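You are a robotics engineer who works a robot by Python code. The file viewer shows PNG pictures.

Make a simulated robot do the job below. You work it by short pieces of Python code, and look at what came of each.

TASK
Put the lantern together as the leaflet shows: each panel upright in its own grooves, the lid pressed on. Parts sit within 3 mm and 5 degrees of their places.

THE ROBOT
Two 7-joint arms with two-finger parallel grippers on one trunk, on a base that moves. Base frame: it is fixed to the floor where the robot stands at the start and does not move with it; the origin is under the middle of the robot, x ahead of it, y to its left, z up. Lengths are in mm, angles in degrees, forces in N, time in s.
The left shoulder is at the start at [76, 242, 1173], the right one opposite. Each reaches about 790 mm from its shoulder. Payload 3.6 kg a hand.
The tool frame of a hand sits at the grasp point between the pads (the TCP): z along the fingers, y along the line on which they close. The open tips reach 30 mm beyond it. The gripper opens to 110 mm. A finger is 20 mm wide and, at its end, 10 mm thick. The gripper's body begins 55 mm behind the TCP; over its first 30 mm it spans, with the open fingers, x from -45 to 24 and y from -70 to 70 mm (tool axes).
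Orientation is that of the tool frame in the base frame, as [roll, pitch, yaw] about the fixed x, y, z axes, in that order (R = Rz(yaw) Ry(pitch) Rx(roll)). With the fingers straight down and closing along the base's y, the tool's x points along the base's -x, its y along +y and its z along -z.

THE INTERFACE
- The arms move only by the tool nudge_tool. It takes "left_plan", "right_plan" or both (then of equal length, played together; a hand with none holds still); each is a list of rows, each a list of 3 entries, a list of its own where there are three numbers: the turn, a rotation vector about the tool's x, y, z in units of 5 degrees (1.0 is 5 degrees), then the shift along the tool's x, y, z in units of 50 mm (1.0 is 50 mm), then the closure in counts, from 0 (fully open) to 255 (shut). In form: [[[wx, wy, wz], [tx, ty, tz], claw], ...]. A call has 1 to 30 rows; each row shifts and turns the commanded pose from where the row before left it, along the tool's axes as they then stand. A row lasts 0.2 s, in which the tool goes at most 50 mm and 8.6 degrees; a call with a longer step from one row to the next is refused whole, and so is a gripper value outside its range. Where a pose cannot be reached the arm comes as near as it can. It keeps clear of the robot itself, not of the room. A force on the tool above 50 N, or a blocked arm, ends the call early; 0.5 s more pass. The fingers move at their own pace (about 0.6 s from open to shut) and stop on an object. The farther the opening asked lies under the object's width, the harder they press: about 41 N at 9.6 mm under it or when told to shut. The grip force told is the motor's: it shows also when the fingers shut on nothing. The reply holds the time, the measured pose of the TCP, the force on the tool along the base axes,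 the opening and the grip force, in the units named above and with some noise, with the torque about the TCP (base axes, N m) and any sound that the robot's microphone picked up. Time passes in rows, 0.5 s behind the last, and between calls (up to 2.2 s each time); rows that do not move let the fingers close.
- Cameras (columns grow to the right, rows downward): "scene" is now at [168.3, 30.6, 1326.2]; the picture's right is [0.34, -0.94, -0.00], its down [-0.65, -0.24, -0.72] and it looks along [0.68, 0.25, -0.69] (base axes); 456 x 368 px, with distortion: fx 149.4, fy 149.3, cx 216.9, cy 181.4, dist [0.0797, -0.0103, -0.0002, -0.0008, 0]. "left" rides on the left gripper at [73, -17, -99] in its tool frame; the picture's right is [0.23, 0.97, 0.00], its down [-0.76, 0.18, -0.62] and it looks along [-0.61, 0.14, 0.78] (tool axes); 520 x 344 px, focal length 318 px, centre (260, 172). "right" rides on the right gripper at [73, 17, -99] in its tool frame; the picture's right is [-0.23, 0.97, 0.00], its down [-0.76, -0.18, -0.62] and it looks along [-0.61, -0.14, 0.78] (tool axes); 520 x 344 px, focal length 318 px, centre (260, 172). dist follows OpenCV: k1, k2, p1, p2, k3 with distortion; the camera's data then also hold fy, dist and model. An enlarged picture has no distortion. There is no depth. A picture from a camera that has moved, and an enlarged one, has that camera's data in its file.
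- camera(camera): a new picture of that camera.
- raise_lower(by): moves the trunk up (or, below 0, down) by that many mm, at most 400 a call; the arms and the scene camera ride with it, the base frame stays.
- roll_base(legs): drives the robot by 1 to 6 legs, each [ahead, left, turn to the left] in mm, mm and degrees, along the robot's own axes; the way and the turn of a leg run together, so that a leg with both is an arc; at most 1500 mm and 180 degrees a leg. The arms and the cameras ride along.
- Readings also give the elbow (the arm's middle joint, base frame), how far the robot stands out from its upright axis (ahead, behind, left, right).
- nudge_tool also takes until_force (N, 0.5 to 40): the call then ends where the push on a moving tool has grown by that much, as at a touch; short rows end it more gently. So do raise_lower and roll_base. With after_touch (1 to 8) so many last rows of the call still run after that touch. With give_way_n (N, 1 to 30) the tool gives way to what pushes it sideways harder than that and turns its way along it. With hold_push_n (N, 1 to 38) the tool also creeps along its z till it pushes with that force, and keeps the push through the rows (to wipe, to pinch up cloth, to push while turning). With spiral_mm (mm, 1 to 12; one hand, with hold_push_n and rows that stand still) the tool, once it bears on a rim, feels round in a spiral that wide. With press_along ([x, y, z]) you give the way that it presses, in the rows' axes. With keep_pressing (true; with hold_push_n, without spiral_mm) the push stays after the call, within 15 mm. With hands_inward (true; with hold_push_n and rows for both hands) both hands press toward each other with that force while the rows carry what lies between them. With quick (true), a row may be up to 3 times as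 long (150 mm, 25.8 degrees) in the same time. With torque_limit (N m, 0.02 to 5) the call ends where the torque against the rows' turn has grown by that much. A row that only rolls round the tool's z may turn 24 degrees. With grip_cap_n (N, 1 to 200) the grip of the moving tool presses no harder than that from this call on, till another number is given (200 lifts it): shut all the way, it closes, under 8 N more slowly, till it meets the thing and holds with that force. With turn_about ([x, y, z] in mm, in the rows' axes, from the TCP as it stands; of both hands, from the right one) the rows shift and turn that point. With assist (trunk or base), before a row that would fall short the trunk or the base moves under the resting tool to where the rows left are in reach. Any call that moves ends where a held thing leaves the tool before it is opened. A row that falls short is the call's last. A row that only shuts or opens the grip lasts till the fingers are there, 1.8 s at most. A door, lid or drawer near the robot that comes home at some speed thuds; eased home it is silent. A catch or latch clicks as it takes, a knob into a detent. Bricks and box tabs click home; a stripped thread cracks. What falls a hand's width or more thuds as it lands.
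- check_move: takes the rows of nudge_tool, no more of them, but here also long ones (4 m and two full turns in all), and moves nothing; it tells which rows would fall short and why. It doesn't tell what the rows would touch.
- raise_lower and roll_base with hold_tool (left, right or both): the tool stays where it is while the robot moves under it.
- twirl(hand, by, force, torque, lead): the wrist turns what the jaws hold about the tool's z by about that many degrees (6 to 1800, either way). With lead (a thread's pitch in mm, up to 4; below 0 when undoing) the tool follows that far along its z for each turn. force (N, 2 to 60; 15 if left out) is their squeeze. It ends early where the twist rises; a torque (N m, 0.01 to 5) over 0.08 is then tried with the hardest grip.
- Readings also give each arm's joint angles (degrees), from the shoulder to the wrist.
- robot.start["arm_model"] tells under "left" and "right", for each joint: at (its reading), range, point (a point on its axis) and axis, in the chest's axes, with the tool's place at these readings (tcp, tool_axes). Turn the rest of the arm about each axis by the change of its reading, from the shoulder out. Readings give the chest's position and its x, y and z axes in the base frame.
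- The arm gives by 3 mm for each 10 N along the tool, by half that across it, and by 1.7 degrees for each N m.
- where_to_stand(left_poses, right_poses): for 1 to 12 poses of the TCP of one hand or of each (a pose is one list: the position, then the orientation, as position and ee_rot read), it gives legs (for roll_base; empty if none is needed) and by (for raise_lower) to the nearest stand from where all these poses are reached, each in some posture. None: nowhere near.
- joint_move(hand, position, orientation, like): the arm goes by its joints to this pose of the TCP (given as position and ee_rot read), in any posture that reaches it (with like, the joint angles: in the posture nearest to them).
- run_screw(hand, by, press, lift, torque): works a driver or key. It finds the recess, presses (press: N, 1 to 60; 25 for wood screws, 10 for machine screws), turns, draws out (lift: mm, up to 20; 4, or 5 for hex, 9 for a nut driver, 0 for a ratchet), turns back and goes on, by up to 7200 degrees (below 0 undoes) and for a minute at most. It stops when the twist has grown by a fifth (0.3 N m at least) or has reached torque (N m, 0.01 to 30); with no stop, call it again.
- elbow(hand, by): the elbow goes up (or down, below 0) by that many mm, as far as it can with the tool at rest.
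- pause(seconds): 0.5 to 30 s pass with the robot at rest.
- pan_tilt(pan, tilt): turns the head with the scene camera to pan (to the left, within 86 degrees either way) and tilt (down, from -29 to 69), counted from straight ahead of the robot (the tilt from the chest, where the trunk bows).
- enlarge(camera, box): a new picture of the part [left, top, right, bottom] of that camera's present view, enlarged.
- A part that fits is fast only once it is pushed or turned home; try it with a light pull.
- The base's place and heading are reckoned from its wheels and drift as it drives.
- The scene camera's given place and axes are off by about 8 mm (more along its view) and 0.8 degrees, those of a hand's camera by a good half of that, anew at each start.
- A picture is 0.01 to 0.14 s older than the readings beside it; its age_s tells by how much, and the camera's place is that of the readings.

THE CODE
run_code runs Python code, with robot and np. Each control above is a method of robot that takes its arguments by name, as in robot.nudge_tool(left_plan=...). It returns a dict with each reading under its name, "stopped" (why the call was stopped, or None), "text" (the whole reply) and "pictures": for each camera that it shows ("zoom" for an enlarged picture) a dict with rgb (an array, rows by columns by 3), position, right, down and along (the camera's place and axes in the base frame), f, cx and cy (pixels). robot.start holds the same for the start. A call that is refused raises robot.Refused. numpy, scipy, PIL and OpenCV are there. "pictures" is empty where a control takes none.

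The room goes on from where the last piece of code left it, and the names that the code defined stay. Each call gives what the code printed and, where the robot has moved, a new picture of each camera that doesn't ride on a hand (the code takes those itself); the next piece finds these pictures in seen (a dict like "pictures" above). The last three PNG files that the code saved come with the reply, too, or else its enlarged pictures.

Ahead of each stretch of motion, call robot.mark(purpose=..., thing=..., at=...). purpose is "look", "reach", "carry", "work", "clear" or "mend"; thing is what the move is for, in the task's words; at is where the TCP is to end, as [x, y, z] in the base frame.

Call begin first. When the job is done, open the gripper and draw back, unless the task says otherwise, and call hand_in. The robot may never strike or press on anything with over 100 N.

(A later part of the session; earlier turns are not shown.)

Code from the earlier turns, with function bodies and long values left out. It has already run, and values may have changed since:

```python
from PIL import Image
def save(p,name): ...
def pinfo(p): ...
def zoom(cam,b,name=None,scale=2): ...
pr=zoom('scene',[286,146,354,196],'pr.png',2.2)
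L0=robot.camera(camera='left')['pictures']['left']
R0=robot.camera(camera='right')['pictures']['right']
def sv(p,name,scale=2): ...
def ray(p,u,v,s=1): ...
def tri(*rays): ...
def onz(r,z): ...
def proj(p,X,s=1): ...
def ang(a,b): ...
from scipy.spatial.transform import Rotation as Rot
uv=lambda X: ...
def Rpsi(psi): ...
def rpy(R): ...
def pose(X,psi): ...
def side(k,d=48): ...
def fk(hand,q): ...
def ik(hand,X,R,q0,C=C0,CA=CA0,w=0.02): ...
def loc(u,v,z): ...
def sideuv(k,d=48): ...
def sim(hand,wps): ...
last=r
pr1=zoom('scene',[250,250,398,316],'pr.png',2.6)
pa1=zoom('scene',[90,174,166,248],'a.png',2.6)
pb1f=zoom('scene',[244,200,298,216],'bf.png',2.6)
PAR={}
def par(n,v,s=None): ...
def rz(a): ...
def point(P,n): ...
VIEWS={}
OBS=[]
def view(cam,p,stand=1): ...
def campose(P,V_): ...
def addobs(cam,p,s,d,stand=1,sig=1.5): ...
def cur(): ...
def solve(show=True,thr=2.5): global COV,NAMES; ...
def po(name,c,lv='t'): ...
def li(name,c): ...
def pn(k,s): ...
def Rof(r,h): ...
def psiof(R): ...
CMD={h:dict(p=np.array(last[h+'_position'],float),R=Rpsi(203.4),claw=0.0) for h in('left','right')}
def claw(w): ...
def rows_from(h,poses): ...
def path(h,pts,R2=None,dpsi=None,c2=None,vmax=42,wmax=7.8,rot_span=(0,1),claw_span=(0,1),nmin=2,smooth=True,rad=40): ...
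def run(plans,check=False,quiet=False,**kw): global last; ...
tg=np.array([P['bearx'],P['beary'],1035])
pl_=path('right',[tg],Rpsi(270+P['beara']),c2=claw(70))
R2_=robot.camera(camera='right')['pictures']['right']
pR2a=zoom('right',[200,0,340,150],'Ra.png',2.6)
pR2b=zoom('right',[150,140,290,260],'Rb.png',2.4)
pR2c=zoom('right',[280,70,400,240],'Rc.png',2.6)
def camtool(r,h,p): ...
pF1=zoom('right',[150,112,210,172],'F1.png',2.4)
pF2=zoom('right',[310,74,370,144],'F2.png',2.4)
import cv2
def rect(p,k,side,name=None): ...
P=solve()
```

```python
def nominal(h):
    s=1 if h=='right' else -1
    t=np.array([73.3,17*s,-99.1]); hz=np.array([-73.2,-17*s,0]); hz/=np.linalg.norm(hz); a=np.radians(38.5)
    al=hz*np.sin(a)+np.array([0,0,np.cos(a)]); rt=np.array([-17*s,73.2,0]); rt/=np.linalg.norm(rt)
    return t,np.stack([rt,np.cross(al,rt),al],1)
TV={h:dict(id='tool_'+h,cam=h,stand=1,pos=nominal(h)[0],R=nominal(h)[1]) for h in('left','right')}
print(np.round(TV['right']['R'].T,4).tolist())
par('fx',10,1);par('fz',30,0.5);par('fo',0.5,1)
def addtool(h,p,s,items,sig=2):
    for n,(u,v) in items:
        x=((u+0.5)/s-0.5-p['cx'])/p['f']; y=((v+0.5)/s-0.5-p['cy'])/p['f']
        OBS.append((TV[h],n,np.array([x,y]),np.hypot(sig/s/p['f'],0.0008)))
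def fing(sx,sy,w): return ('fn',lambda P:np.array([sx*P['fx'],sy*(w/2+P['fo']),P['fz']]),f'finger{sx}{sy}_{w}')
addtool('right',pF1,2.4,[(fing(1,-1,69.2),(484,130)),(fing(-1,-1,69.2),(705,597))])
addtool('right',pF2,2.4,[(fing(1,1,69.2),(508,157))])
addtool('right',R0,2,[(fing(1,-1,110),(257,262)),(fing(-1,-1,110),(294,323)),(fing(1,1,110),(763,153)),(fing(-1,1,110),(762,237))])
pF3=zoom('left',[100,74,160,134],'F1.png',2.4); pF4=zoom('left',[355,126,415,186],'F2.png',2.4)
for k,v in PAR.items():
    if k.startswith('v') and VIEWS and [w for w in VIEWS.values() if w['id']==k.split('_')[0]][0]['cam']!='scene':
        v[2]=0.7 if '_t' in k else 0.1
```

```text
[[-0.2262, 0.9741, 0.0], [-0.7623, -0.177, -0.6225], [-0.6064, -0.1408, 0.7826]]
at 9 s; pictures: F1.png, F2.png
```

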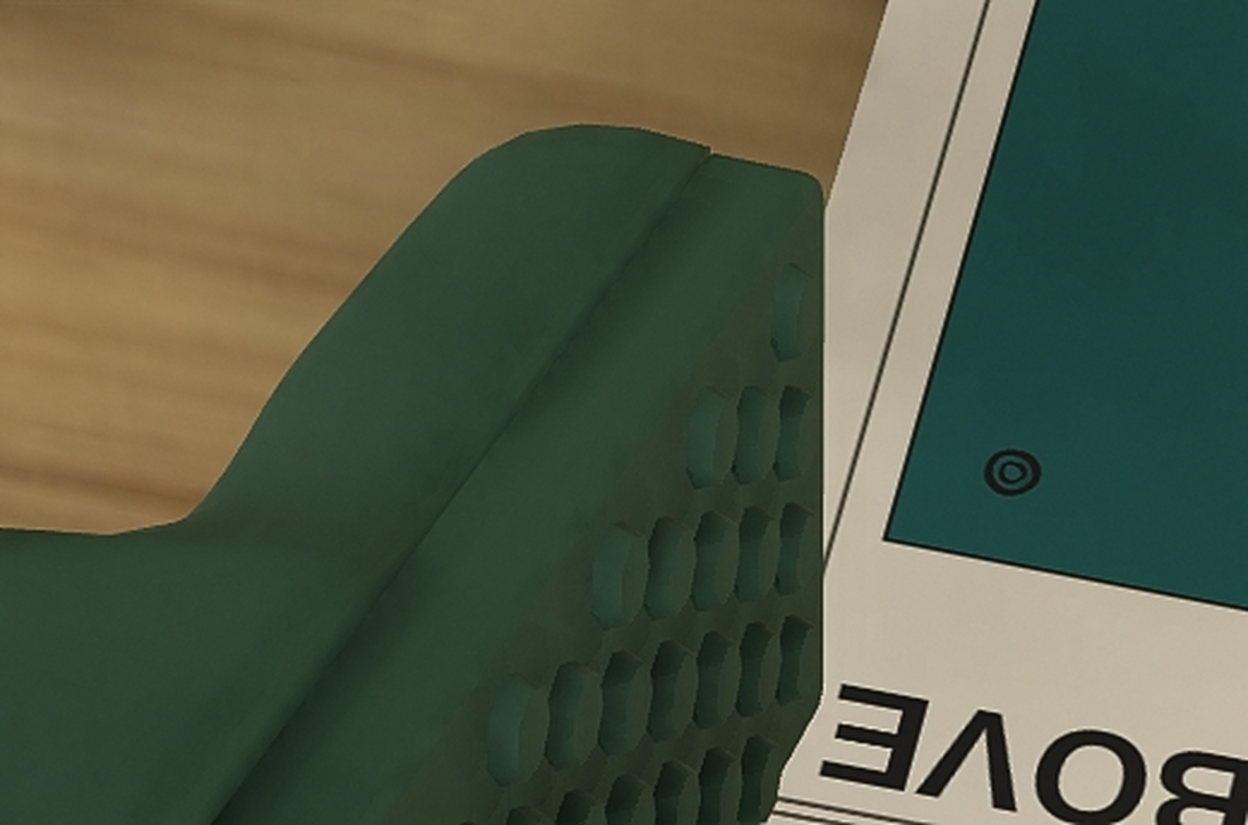

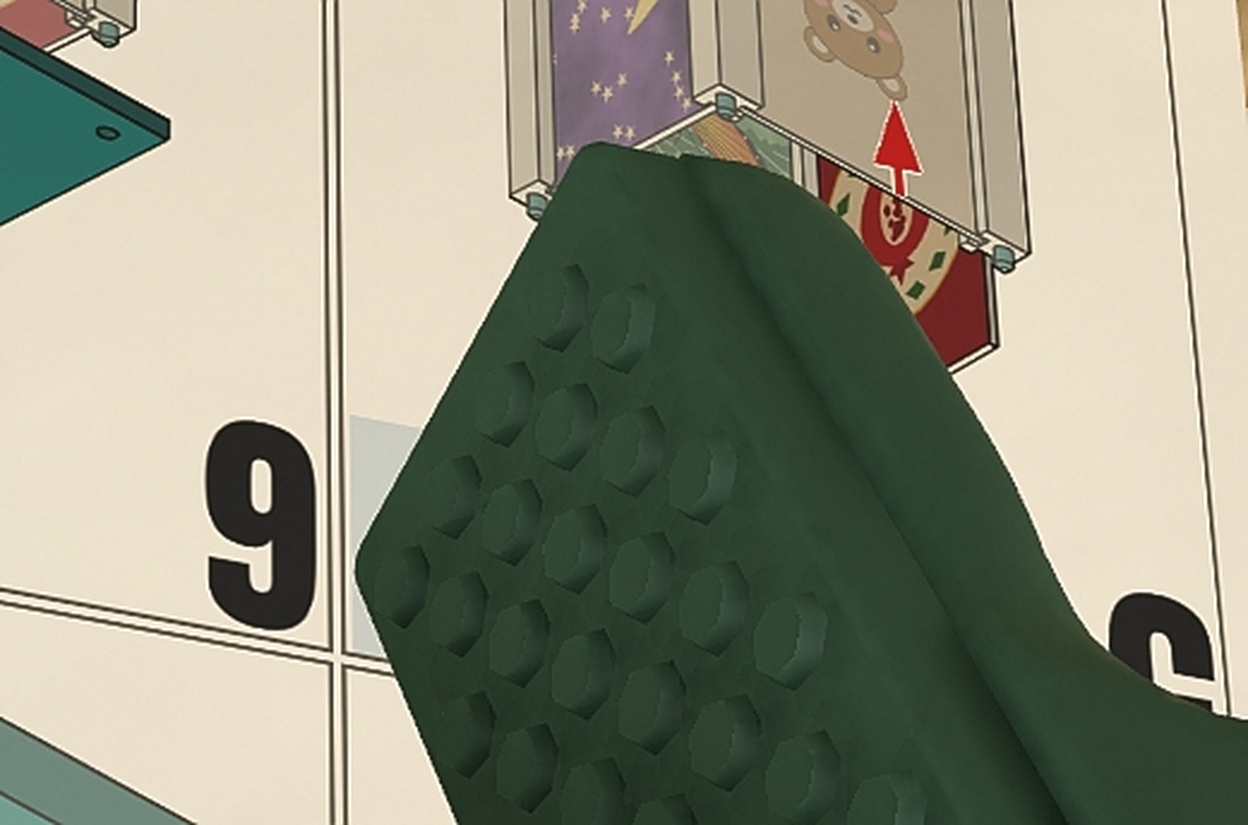

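```python
addtool('left',pF3,2.4,[(fing(1,-1,110),(823,177)),(fing(-1,-1,110),(824,703))])
addtool('left',pF4,2.4,[(fing(1,1,110),(588,138)),(fing(-1,1,110),(350,566))])
_nf=[0]
def edgept(k,s0):
    _nf[0]+=1; nm=f'v_e{_nf[0]}'; par(nm,s0,100)
    return ('fn',lambda P:np.array([P[k+'x'],P[k+'y'],0])+rz(P[k+'a'])@np.array([0,P[nm],P['Hs']]),k+'edge')
addobs('right',pR2a,2.6,[(edgept('bear',-40),(491,5))])
P=solve()
```

```text
rms 0.58 n 109
  big v2 scene ('post', -1, 1, 'oo', 't') [ 2.87 -1.91]
T=820.65±1.45; Lx=886.82±0.72; Ly=-35.47±0.71; La=37.42±0.10; o=57.96±0.14; i=42.00±0.11; hb=844.80±1.41; hp=975.04±1.26; Dx=649.56±0.76; Dy=21.42±0.81; Da=38.11±0.12; dl=65.72±0.18; dp=52.01±0.16; dt=828.11±1.39; W=90.49±0.30; Hs=955.68±1.23; pomx=575.29±1.15; pomy=369.25±1.25; poma=24.12±0.29; moonx=582.80±0.99; moony=230.13±1.01; moona=24.23±0.26; buttx=753.25±0.72; butty=-175.51±0.83; butta=24.18±0.29; bearx=851.80±0.67; beary=-273.33±0.90; beara=24.20±0.17; scene_t0=2.82±0.88; scene_r0=-0.75±0.06; scene_t1=3.75±0.88; scene_r1=-0.14±0.08; scene_t2=7.24±1.66; scene_r2=-0.52±0.07; scene_f=0.0005; left_t0=-1.74±0.37; left_r0=-0.06±0.12; left_t1=-1.81±0.45; left_r1=-0.21±0.12; left_t2=-3.80±1.14; left_r2=0.08±0.06; left_f=-0.0015; right_t0=3.78±0.42; right_r0=-0.26±0.16; right_t1=-0.51±0.57; right_r1=-0.13±0.15; right_t2=4.70±1.46; right_r2=-0.08±0.11; right_f=0.0003; od_x=-1.34±1.09; od_y=-3.27±1.23; od_a=0.04±0.06; fx=9.69±0.10; fz=29.91±0.49; fo=1.02±0.36
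at 9 s; pictures: none, as the robot has not moved
```

```python
def cray(cam,p,u,v,s=1,stand=1):
    t,R,k=campose(cur(),view(cam,p,stand))
    d=R@np.array([((u+0.5)/s-0.5-p['cx'])/p['f']/k,((v+0.5)/s-0.5-p['cy'])/p['f']/k,1]); return t,d/np.linalg.norm(d)
def cproj(cam,p,X,s=1,stand=1):
    t,R,k=campose(cur(),view(cam,p,stand)); d=(np.array(X,float)-t)@R
    return np.stack([(p['cx']+p['f']*k*d[...,0]/d[...,2]+0.5)*s-0.5,(p['cy']+p['f']*k*d[...,1]/d[...,2]+0.5)*s-0.5],-1)
def inpan(k,X): return rz(-P[k+'a'])@(X-np.array([P[k+'x'],P[k+'y'],P['T']]))
z4=P['T']+4
print('bear plate',[inpan('bear',onz(cray('right',pR2a,*q,2.6),z4)) for q in [(512,498),(803,436)]])
print('bear plate scene',[inpan('bear',onz(cray('scene',pr1,*q,2.6),z4)) for q in [(469,364),(872,665)]])
print('butt plate',[inpan('butt',onz(cray('right',pR2a,*q,2.6),z4)) for q in [(828,547),(1121,488)]],[inpan('butt',onz(cray('scene',pr1,*q,2.6),z4)) for q in [(68,374),(45,535),(411,679)]])
print('moon plate',[inpan('moon',onz(cray('scene',pa1,*q,2.6),z4)) for q in [(541,772),(895,912),(1008,738)]])
print('pom plate',[inpan('pom',onz(cray('scene',pa1,*q,2.6),z4)) for q in [(313,480),(735,459)]])
```

```text
bear plate [array([30.07, 54.74,  4.  ]), array([-19.27,  55.4 ,   4.  ])]
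bear plate scene [array([29.66, 55.33,  4.  ]), array([-18.81, -55.33,   4.  ])]
butt plate [array([ 29.71, -54.04,   4.  ]), array([-19.65, -53.22,   4.  ])] [array([29.42, 55.75,  4.  ]), array([-19.97,  55.12,   4.  ]), array([-19.38, -54.1 ,   4.  ])]
moon plate [array([-29.37,  55.22,   4.  ]), array([-29.2 , -54.59,   4.  ]), array([ 20.1 , -54.05,   4.  ])]
pom plate [array([-29.53,  55.09,   4.  ]), array([ 18.76, -56.21,   4.  ])]
at 9 s; pictures: none, as the robot has not moved
```

```python
LEAN=dict(bear=5.3,butt=5.0,moon=-4.6,pom=-5.3)
def grasp_pt(k): return np.array([P[k+'x'],P[k+'y'],P['Hs']+9])+rz(P[k+'a'])@np.array([LEAN[k],0,0])
g=grasp_pt('bear'); print(g)
robot.mark(purpose='reach',thing='the bear panel',at=[float(x) for x in g])
pl_=path('right',[g+[0,0,35],g],Rpsi(270+P['beara']),c2=claw(28),vmax=25,rot_span=(0,0.5),claw_span=(0,0.8))
pl_+=[(g,pl_[-1][1],claw(12)),(g,pl_[-1][1],255)]
r=run({'right':pl_})
R3=robot.camera(camera='right')['pictures']['right']; sv(R3,'R3.png',2.2)
ps=zoom('scene',[290,230,420,320],'s.png',2.4)
```

```text
[ 856.64 -271.16  964.68]
right rows 7 pos [858.2, -272.4, 963.7] psi 293.90 err [ 1.56 -1.24 -0.98] [-0.04  0.09 -0.3 ] F [-0.4, 1.5, 0.8] Tq [0.01, 0.02, -0.02] w 1.6 gf 40.9 q [93.5, 56.9, -88.0, 130.6, -129.2, 109.5, 127.6]
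t 10.8 stopped: None chest [474.0, -199.0, 1177.3]
["right joints allow a turn about the tool's z of: [70.0, -310.0]"]
at 11 s; pictures: scene, R3.png, s.png
```

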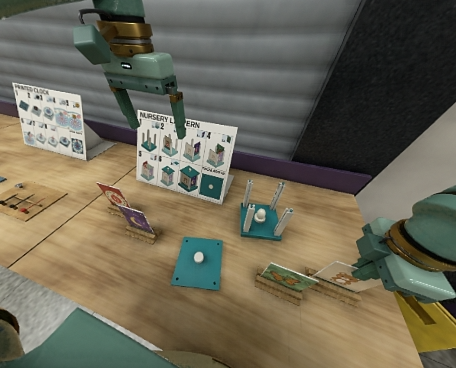

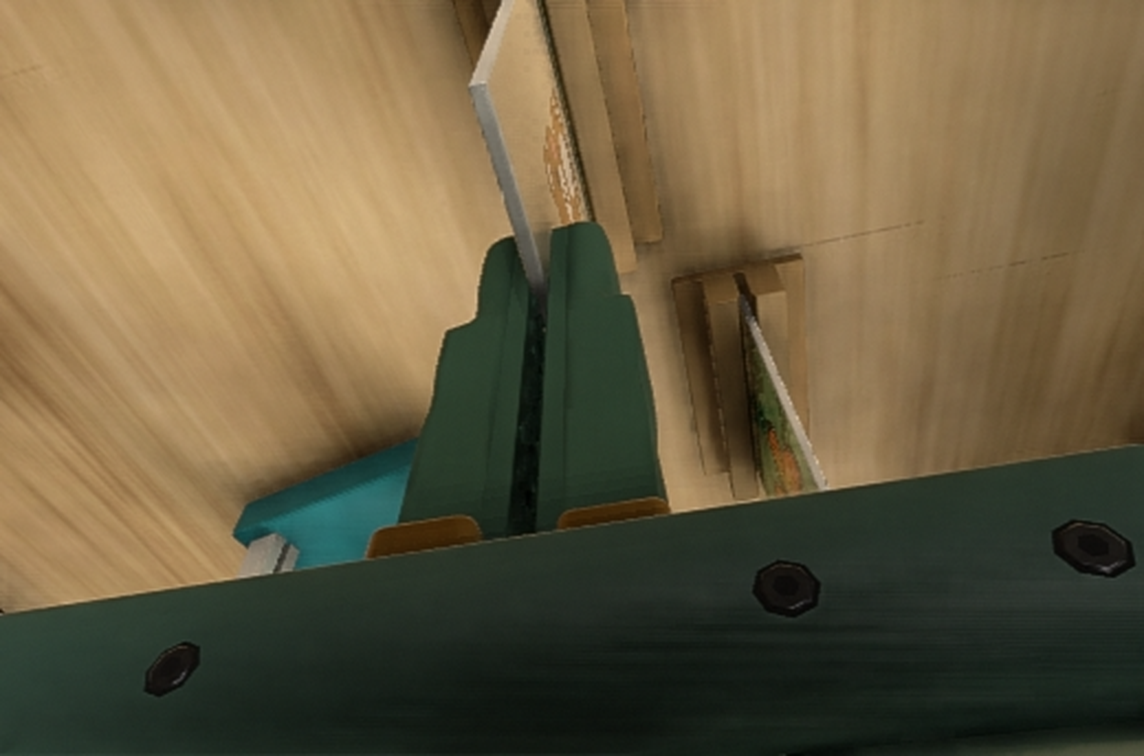

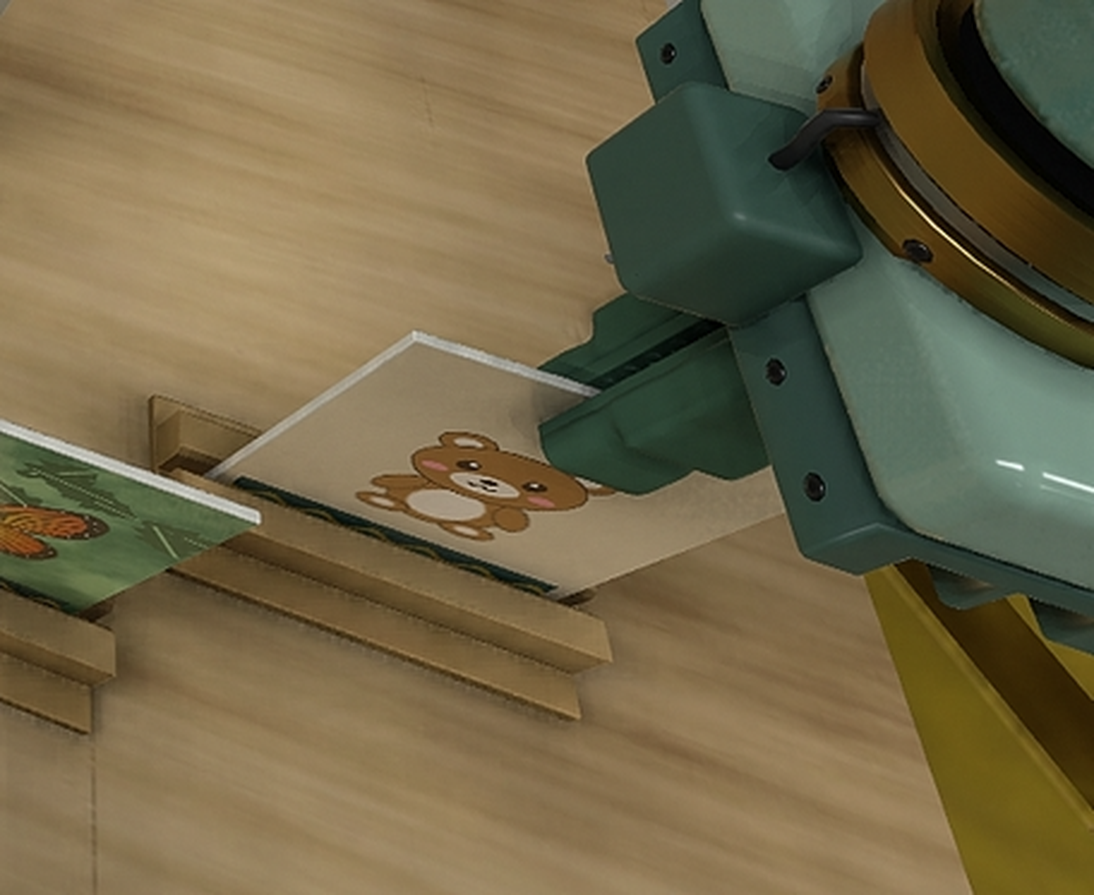

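```python
pR3=zoom('right',[170,0,290,140],'Ra.png',2.6); last_grip=last
def slot(k,z):  # 0 front,1 right,2 back,3 left
    return np.array([P['Lx'],P['Ly'],z])+rz(P['La']+90*k)@np.array([-50.,0,0])
hb_=g[2]-(P['T']+4)
hov=slot(0,P['hp']+4+hb_); print(hov)
pl_=path('right',[np.array([g[0],g[1],1142]),np.array([hov[0],hov[1],1142]),hov],Rpsi(270+P['La']),rot_span=(0.25,0.85),vmax=36,rad=75)
print(np.array([x[0] for x in pl_]))
r=run({'right':pl_},check=True)
```

```text
[ 847.11  -65.85 1119.08]
[[ 856.64 -271.16  976.21]
 [ 856.64 -271.16 1000.93]
 [ 856.64 -271.16 1033.88]
 [ 856.64 -271.16 1066.83]
 [ 856.42 -266.48 1099.3 ]
 [ 855.6  -248.79 1126.56]
 [ 854.22 -219.03 1139.83]
 [ 852.7  -186.25 1142.  ]
 [ 851.17 -153.34 1142.  ]
 [ 849.64 -120.42 1141.73]
 [ 848.12  -87.59 1139.55]
 [ 847.11  -65.87 1130.61]
 [ 847.11  -65.85 1119.08]]
13 rows: every row is in reach
at 11 s; pictures: scene, Ra.png
```

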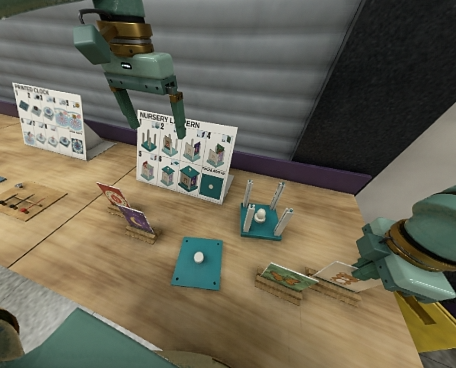

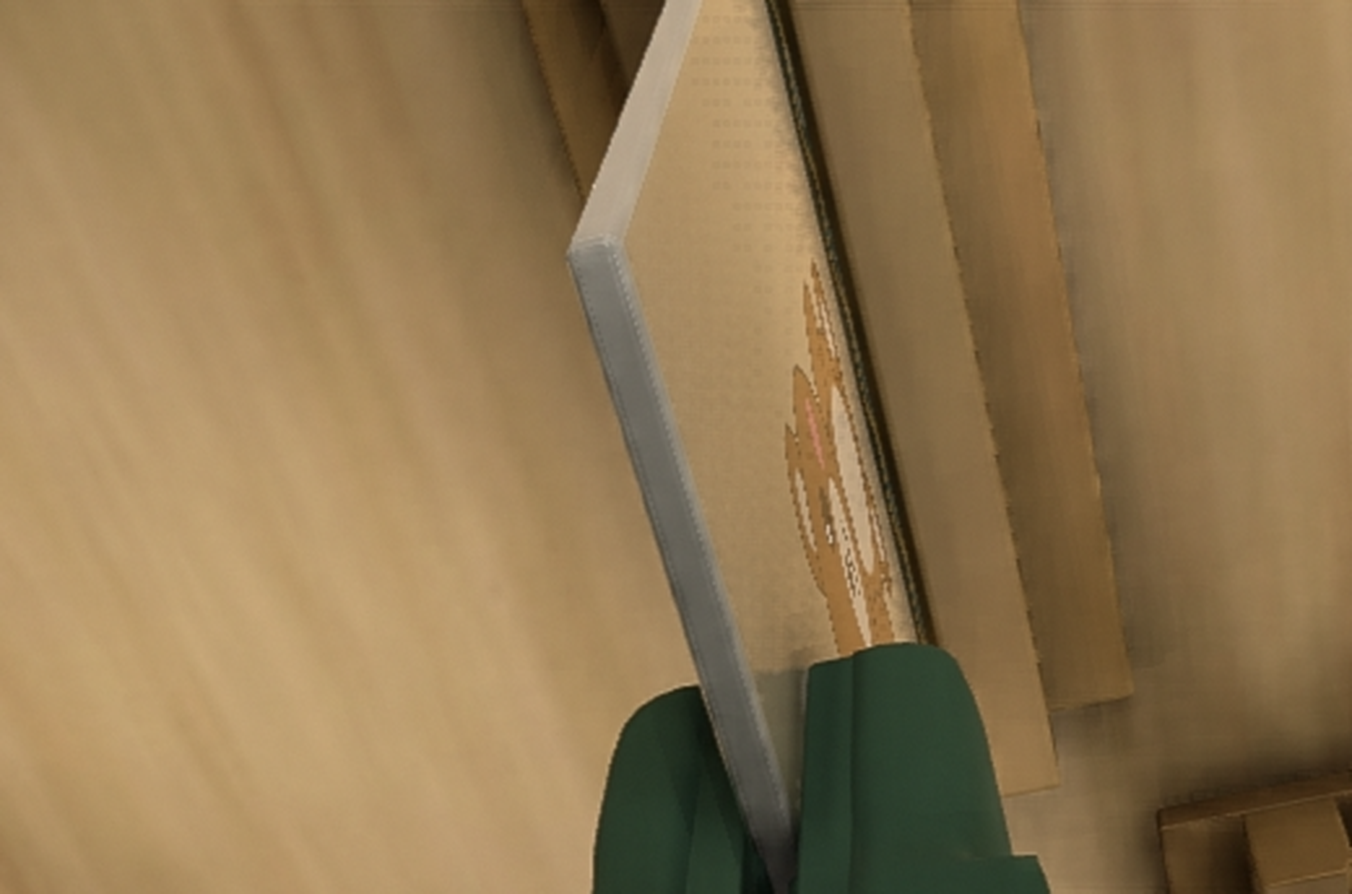

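```python
robot.mark(purpose='carry',thing='the bear panel',at=[float(hov[0]),float(hov[1]),float(P['hb']+hb_)])
r=run({'right':pl_})
R4=robot.camera(camera='right')['pictures']['right']; sv(R4,'R4.png',2.2)
ps4=zoom('scene',[236,120,346,232],'s.png',2.6)
pR4=zoom('right',[230,0,350,140],'Ra.png',2.6)
print(pinfo(ps4),pinfo(pR4))
```

```text
right rows 13 pos [848.5, -66.4, 1120.1] psi 307.10 err [ 1.39 -0.55  1.02] [ 0.22  0.04 -0.32] F [-1.0, 0.3, -0.1] Tq [-0.03, 0.0, -0.03] w 1.6 gf 41.2 q [114.5, 16.1, -84.0, 93.5, -117.0, 122.7, 113.1]
t 13.8 stopped: None chest [475.9, -198.9, 1174.7]
["right joints allow a turn about the tool's z of: [80.0, -290.0]"]
{'position': array([ 564.9, -126.8, 1325.7]), 'right': array([ 0.69, -0.73, -0.  ]), 'down': array([-0.5 , -0.48, -0.72]), 'along': array([ 0.52,  0.5 , -0.69]), 'f': 502.5, 'cx': -11.1, 'cy': 203.7, 'age_s': 0.035, 'rgb': (373, 456, 3)} {'position': array([ 879.5, -134.5, 1218.2]), 'right': array([-0.91, -0.41, -0.  ]), 'down': array([-0.32,  0.71,  0.63]), 'along': array([-0.25,  0.57, -0.78]), 'f': 781.5, 'cx': 186.3, 'cy': 422.6, 'age_s': 0.036, 'rgb': (344, 520, 3)}
at 14 s; pictures: scene, R4.png, s.png, Ra.png
```

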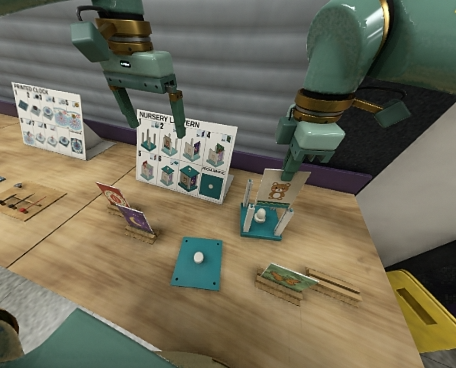

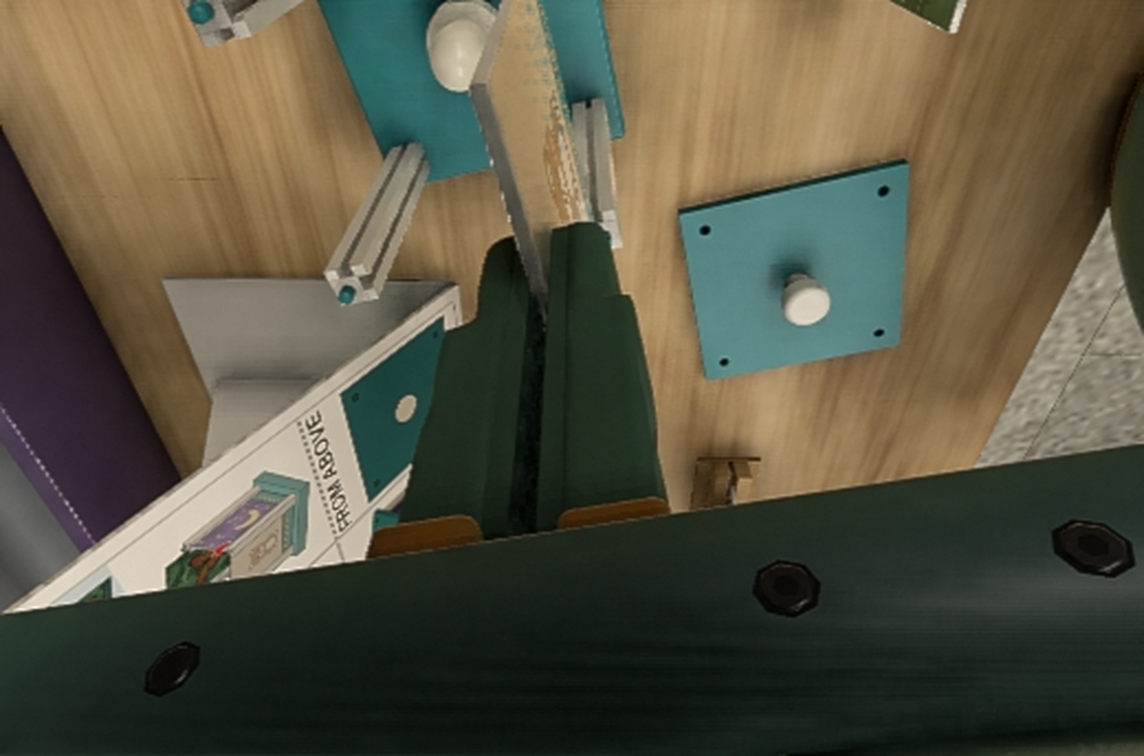

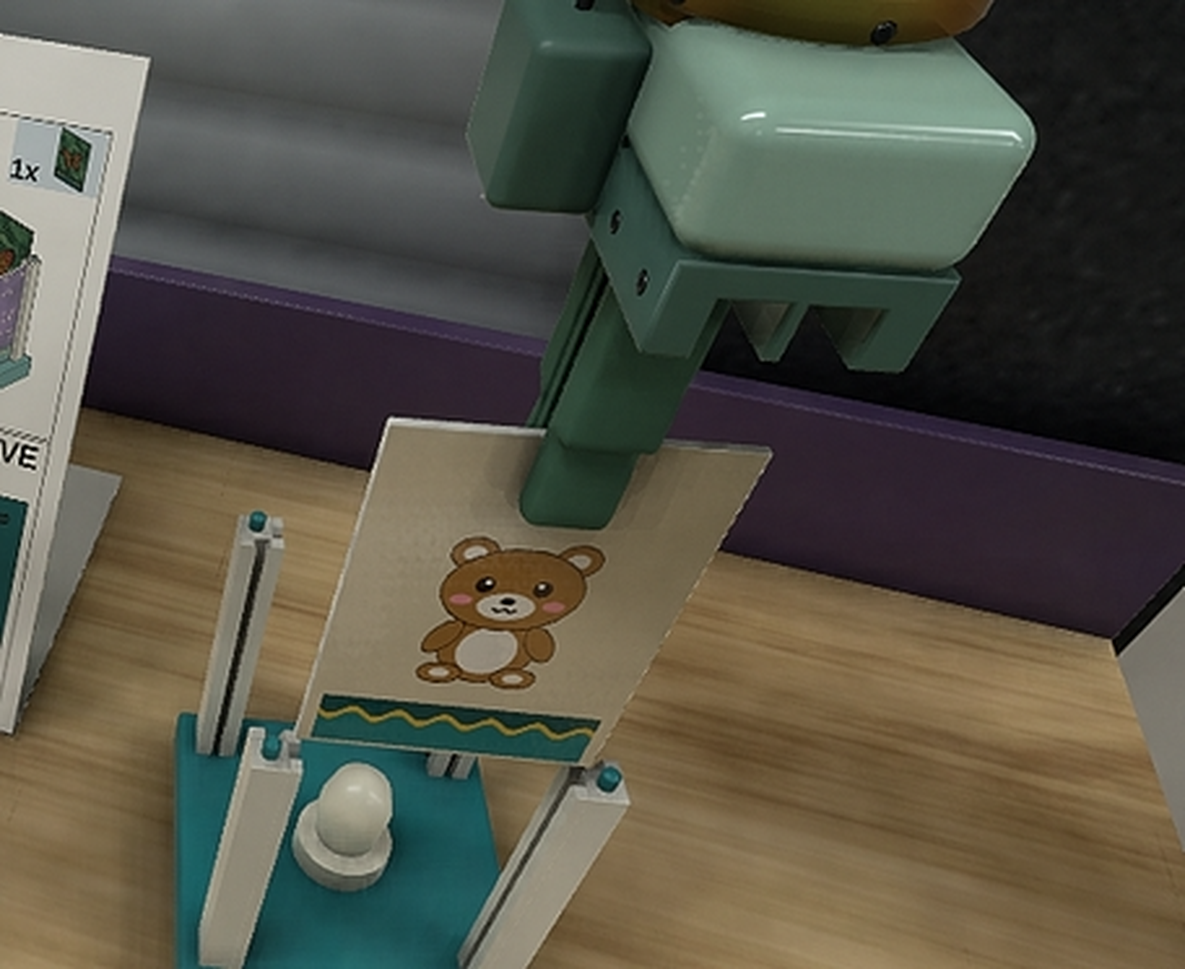

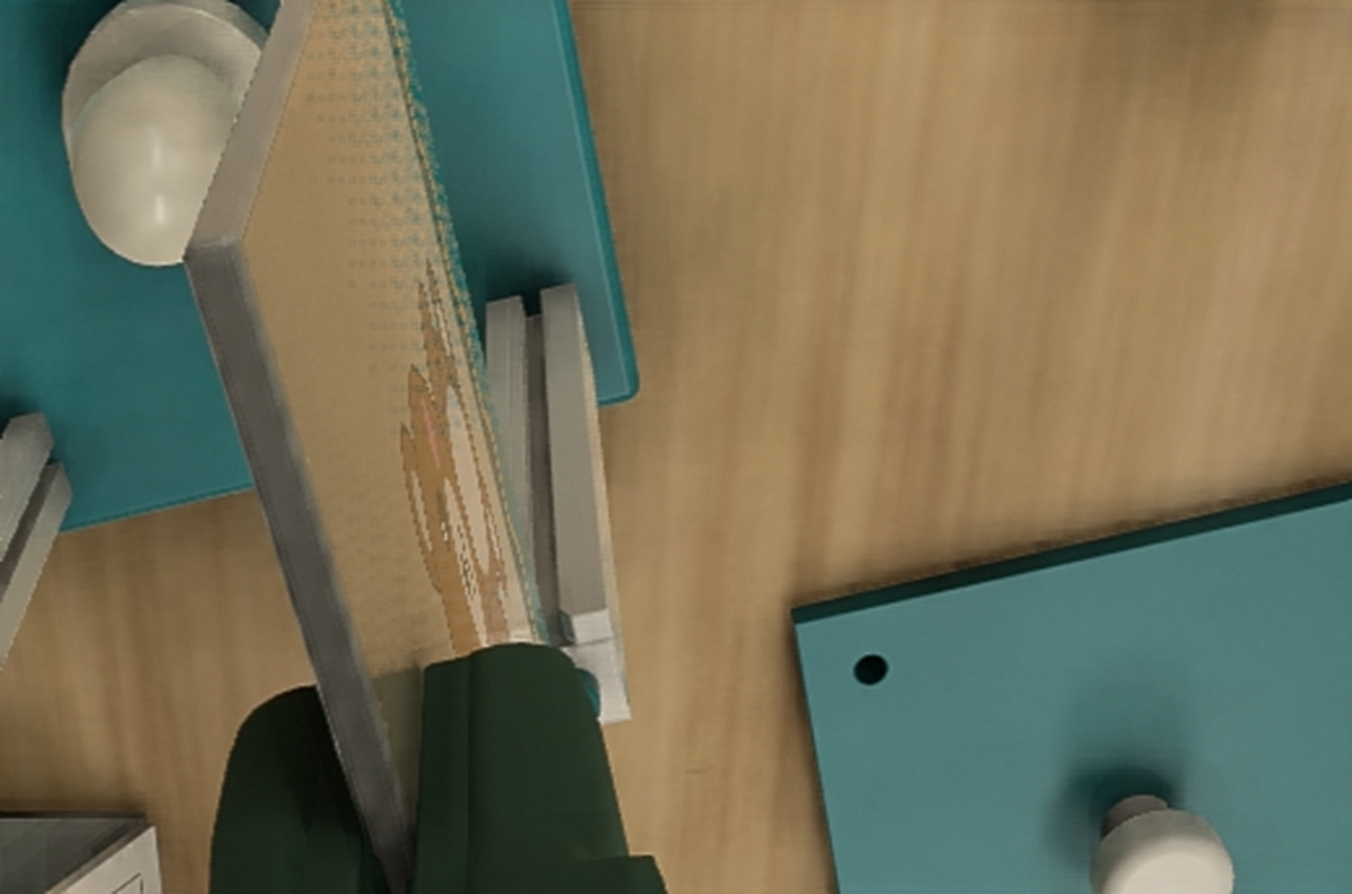

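```python
ps4a=zoom('scene',[243,196,297,214],'sa.png',2.8)
pR4b=zoom('right',[70,0,210,145],'Rb.png',2.6)
pR4c=zoom('right',[300,62,425,180],'Rc.png',2.6)
```

```text
at 14 s; pictures: sa.png, Rb.png, Rc.png
```

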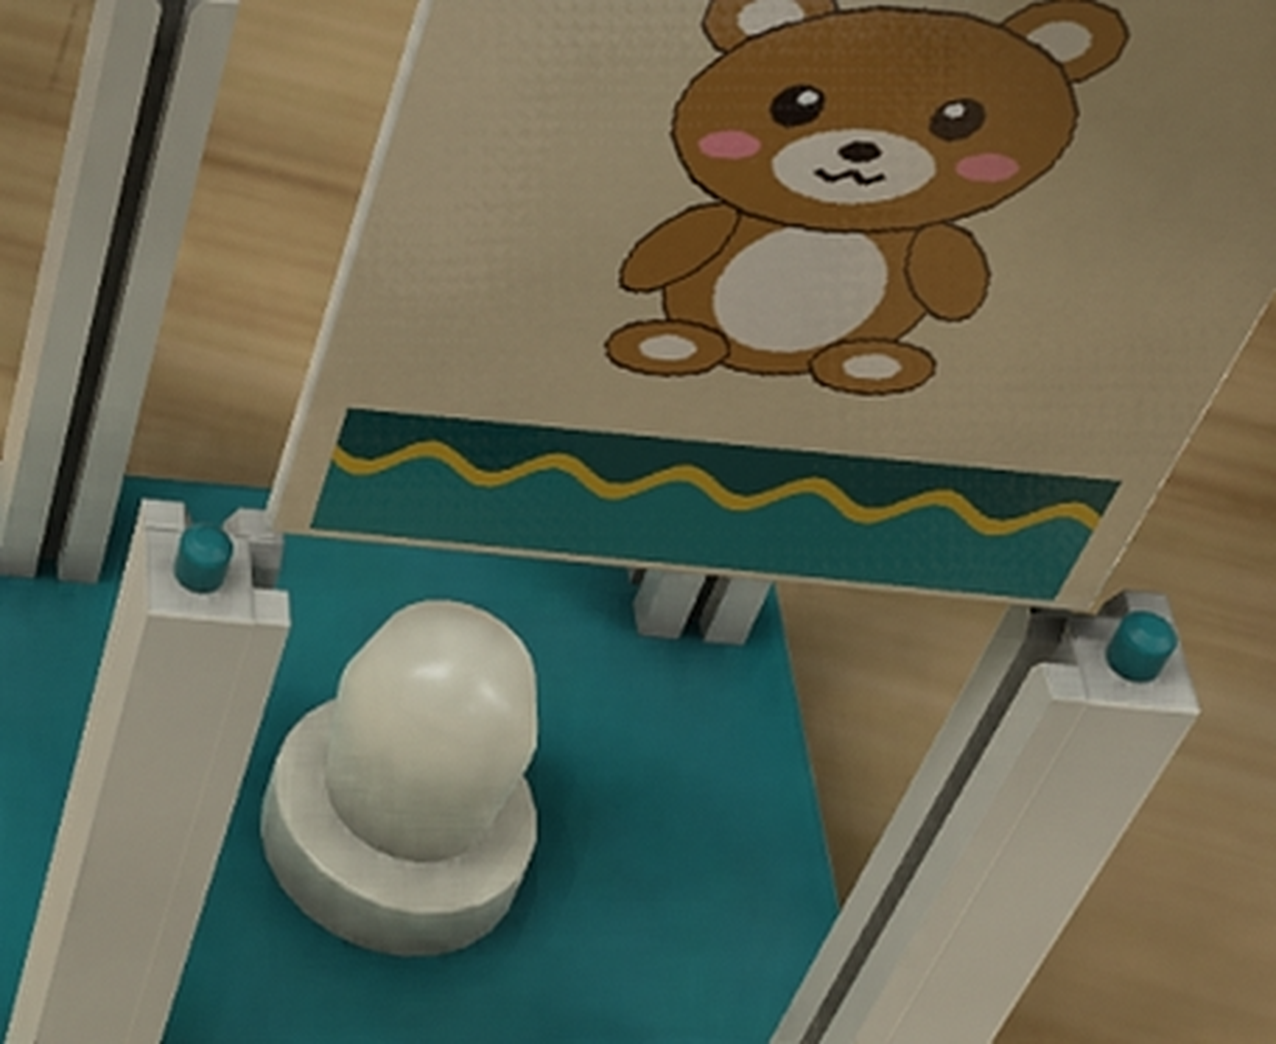

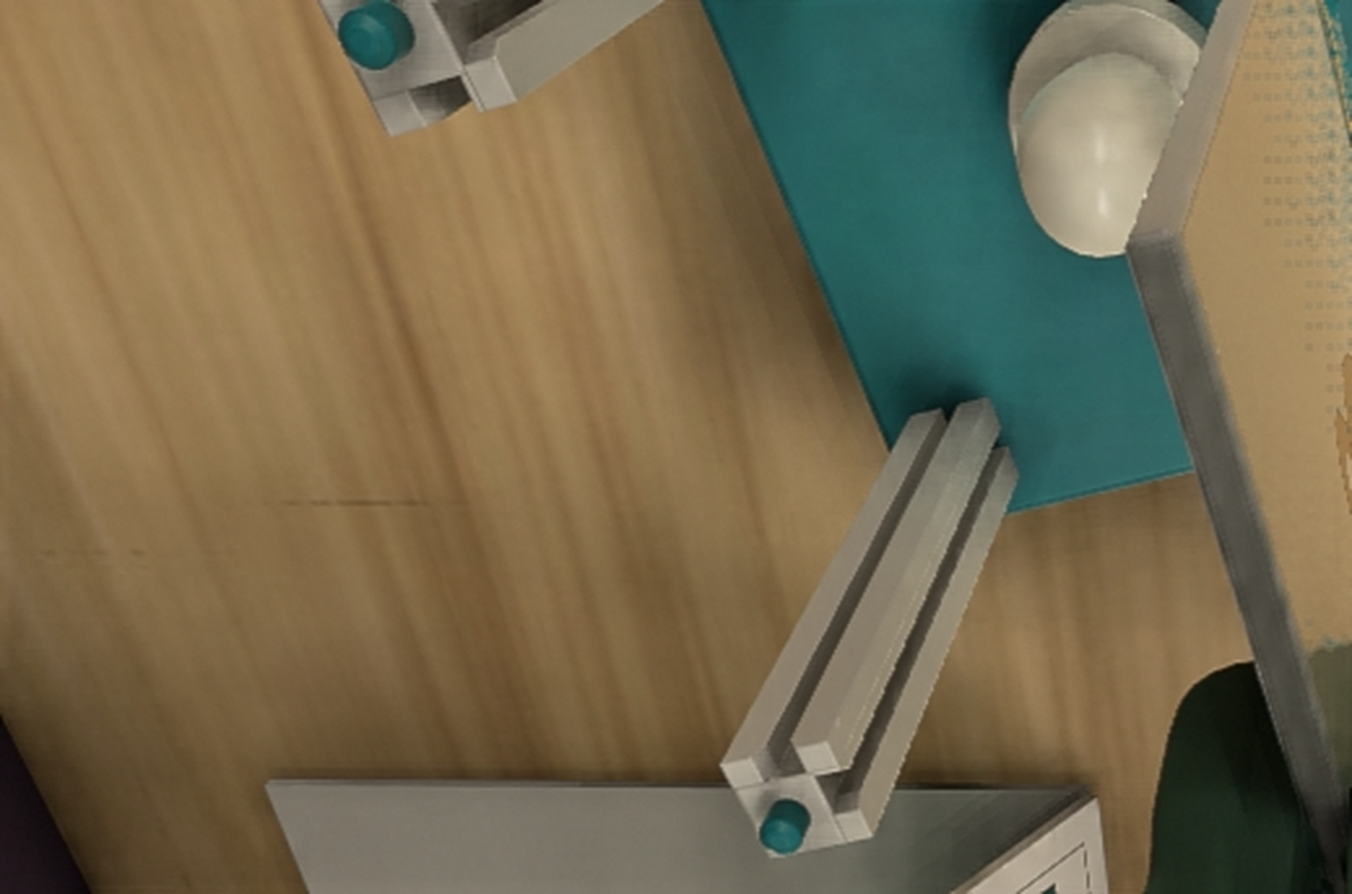

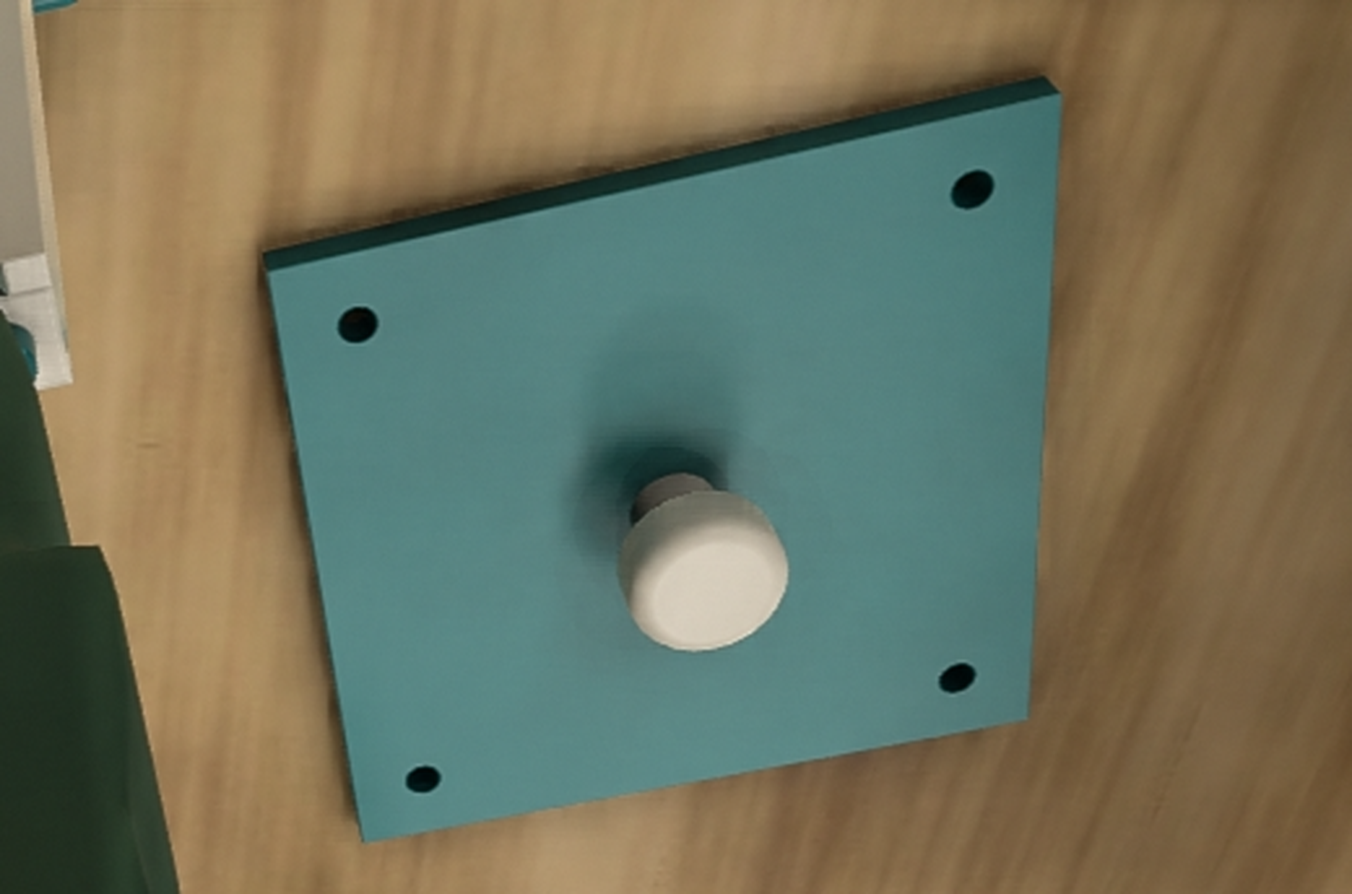

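```python
par('g',46,2); par('H',130,5); par('th',3,0.3); par('bw',41.5,3); par('bh',20,5); par('bb',0.7,1)
def held(tag,k):
    for n,v,s in (('n',0,10),('e',0,10),('z',4,10),('yaw',0,2),('roll',0,2),('tilt',0,2)): par(f'{tag}_{n}',v,s)
    HK[tag]=k
HK={}
def heldpose(P,tag):
    Q=rz(P['La']+90*HK[tag]); m=(P['o']+P['i'])/2
    o=np.array([P['Lx'],P['Ly'],P['hp']])+Q@np.array([-m+P[tag+'_n'],P[tag+'_e'],P[tag+'_z']])
    return o,Q@Rot.from_rotvec(np.radians([P[tag+'_roll'],P[tag+'_tilt'],P[tag+'_yaw']])).as_matrix()
def hp_(tag,a,b,c):
    """a: -1 outer face, +1 inner; b: 'L','R','bL','bR' or number(free); c: 'top','bot','bh','bb' or number(free)"""
    if not isinstance(b,str): _nf[0]+=1; nb=f'v_e{_nf[0]}'; par(nb,b,100)
    if not isinstance(c,str): _nf[0]+=1; nc=f'v_e{_nf[0]}'; par(nc,c,100)
    def f(P):
        o,R=heldpose(P,tag)
        bb={'L':P['W']/2,'R':-P['W']/2,'bL':P['bw'],'bR':-P['bw']}[b] if isinstance(b,str) else P[nb]
        cc={'top':P['H'],'bot':0,'bh':P['bh'],'bb':P['bb']}[c] if isinstance(c,str) else P[nc]
        return o+R@np.array([a*P['th']/2,bb,cc])
    return ('fn',f,f'{tag}{a}{b}{c}')
held('A',0)
addobs('scene',ps4a,2.8,[(po('FL','oo'),(149,615)),(po('FL','og'),(255,623)),(po('FL','oi'),(289,626)),(po('FL','io'),(143,500)),(po('FR','oi'),(1050,698)),(po('FR','og'),(1088,702)),(po('FR','oo'),(1198,713)),(po('FR','io'),(1166,597)),(po('BR','ii','b'),(636,635)),(po('BR','io','b'),(743,645)),
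 (hp_('A',-1,'L','bot'),(273,531)),(hp_('A',-1,'R','bot'),(1089,612)),(hp_('A',-1,'bL','bh'),(348,407)),(hp_('A',-1,'bR','bh'),(1121,481)),(hp_('A',-1,'bL','bb'),(311,527)),(hp_('A',-1,'bR','bb'),(1055,601)),
 (hp_('A',1,'L',70),(417,2)),(hp_('A',-1,'R',50),(1272,303))])
addobs('scene',ps4,2.6,[(hp_('A',1,'L','top'),(387,418)),(hp_('A',-1,'R','top'),(773,452))])
addobs('scene',pb1f,2.6,{po('FL','og'):(214,514),po('FR','og'):(990,588)})
addobs('right',pR4,2.6,[(hp_('A',-1,'R','top'),(243,243)),(hp_('A',1,'R','top'),(186,252)),(hp_('A',1,'R',90),(281,2)),(hp_('A',1,0,'top'),(316,685)),(hp_('A',-1,44,'bot'),(546,643)),(hp_('A',-1,10,'bot'),(485,365)),
 (po('FL','oi'),(607,609)),(po('FL','oo'),(630,718)),(po('FL','oi','b'),(575,283)),(po('FL','ii','b'),(487,304)),(po('FL','og'),(613,639))])
addobs('right',pR4b,2.6,{po('BL','oi'):(722,766),po('BL','ii'):(828,741),po('BL','io'):(872,836),po('BL','oo'):(771,857),po('BL','oi','b'):(912,416),po('BL','ii','b'):(990,398),po('BL','io','b'):(1018,479),po('BR','oi'):(391,136),po('BR','ii'):(514,101),po('BR','og'):(373,101)})
addobs('right',pR4c,2.6,{li('BR','h'):(358,324),li('FR','h'):(972,189),li('FL','h'):(957,678),li('BL','h'):(423,779),li('BR','c'):(268,270),li('FR','c'):(1061,94),li('FL','c'):(1028,718),li('BL','c'):(363,842),li('FR','b'):(1044,75),li('BR','b'):(263,253)})
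for k,v in PAR.items():
    if k.startswith('v') and not k.startswith('v_'):
        c=[w for w in VIEWS.values() if w['id']==k.split('_')[0]][0]['cam']
        v[2]=(0.7 if '_t' in k else 0.1)
P=solve()
```

```text
rms 0.6 n 162
  big v2 scene ('post', -1, 1, 'oo', 't') [ 2.61 -2.  ]
T=820.88±1.33; Lx=886.87±0.54; Ly=-35.22±0.67; La=37.43±0.10; o=57.89±0.14; i=42.00±0.11; hb=845.03±1.27; hp=975.23±1.13; Dx=649.78±0.71; Dy=21.42±0.76; Da=38.12±0.11; dl=65.66±0.17; dp=51.94±0.15; dt=828.38±1.29; W=90.48±0.26; Hs=955.86±1.14; pomx=575.46±1.18; pomy=369.03±1.27; poma=24.13±0.29; moonx=583.00±1.00; moony=229.92±1.02; moona=24.23±0.26; buttx=753.45±0.63; butty=-175.27±0.77; butta=24.23±0.29; bearx=851.93±0.57; beary=-273.00±0.84; beara=24.21±0.17; scene_t0=2.67±0.86; scene_r0=-0.74±0.08; scene_t1=3.59±0.89; scene_r1=-0.14±0.09; scene_t2=7.24±1.59; scene_r2=-0.51±0.09; scene_f=0.0006; left_t0=-1.80±0.36; left_r0=-0.07±0.12; left_t1=-1.83±0.45; left_r1=-0.19±0.12; left_t2=-3.86±1.06; left_r2=0.08±0.06; left_f=-0.0017; right_t0=3.79±0.28; right_r0=-0.25±0.09; right_t1=-0.46±0.43; right_r1=-0.12±0.10; right_t2=4.58±1.31; right_r2=-0.09±0.08; right_f=0.0000; od_x=-0.93±1.31; od_y=-4.38±1.53; od_a=0.08±0.11; fx=9.70±0.09; fz=29.91±0.49; fo=1.06±0.33; g=45.93±0.14; H=129.06±0.62; th=2.93±0.10; bw=40.84±0.15; bh=23.21±0.33; bb=1.39±0.32; A_n=1.00±0.17; A_e=-0.32±0.14; A_z=7.04±0.35; A_yaw=-0.57±0.13; A_roll=-0.00±0.09; A_tilt=-0.15±0.10
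at 14 s; pictures: none, as the robot has not moved
```

```python
def correct(h,tag,ztarget):
    """commanded pose that puts the held panel in line with its grooves, bottom edge ztarget above the post tops"""
    Pc=cur(); o,R=heldpose(Pc,tag); Q=rz(Pc['La']+90*HK[tag]); m=(Pc['o']+Pc['i'])/2
    o2=np.array([Pc['Lx'],Pc['Ly'],Pc['hp']])+Q@np.array([-m,0,ztarget]); dR=Q@R.T
    return o2+dR@(CMD[h]['p']-o), dR@CMD[h]['R']
p2,R2=correct('right','A',1.5); print(p2-CMD['right']['p'])
r=run({'right':path('right',[p2],R2,nmin=2)})
ps5=zoom('scene',[243,196,297,214],'sa.png',2.8)
pR5=zoom('right',[230,0,350,140],'Ra.png',2.6)
```

```text
[-0.7  -0.15 -5.54]
right rows 2 pos [847.6, -65.4, 1114.6] psi 307.70 err [1.19 0.6  1.07] [ 0.31 -0.07 -0.29] F [-0.5, -0.1, -0.6] Tq [-0.02, 0.01, 0.01] w 1.6 gf 40.8 q [113.8, 16.2, -84.1, 94.1, -117.2, 122.1, 113.4]
t 14.6 stopped: None chest [475.8, -198.7, 1174.7]
["right joints allow a turn about the tool's z of: [80.0, -290.0]"]
at 15 s; pictures: scene, sa.png, Ra.png
```

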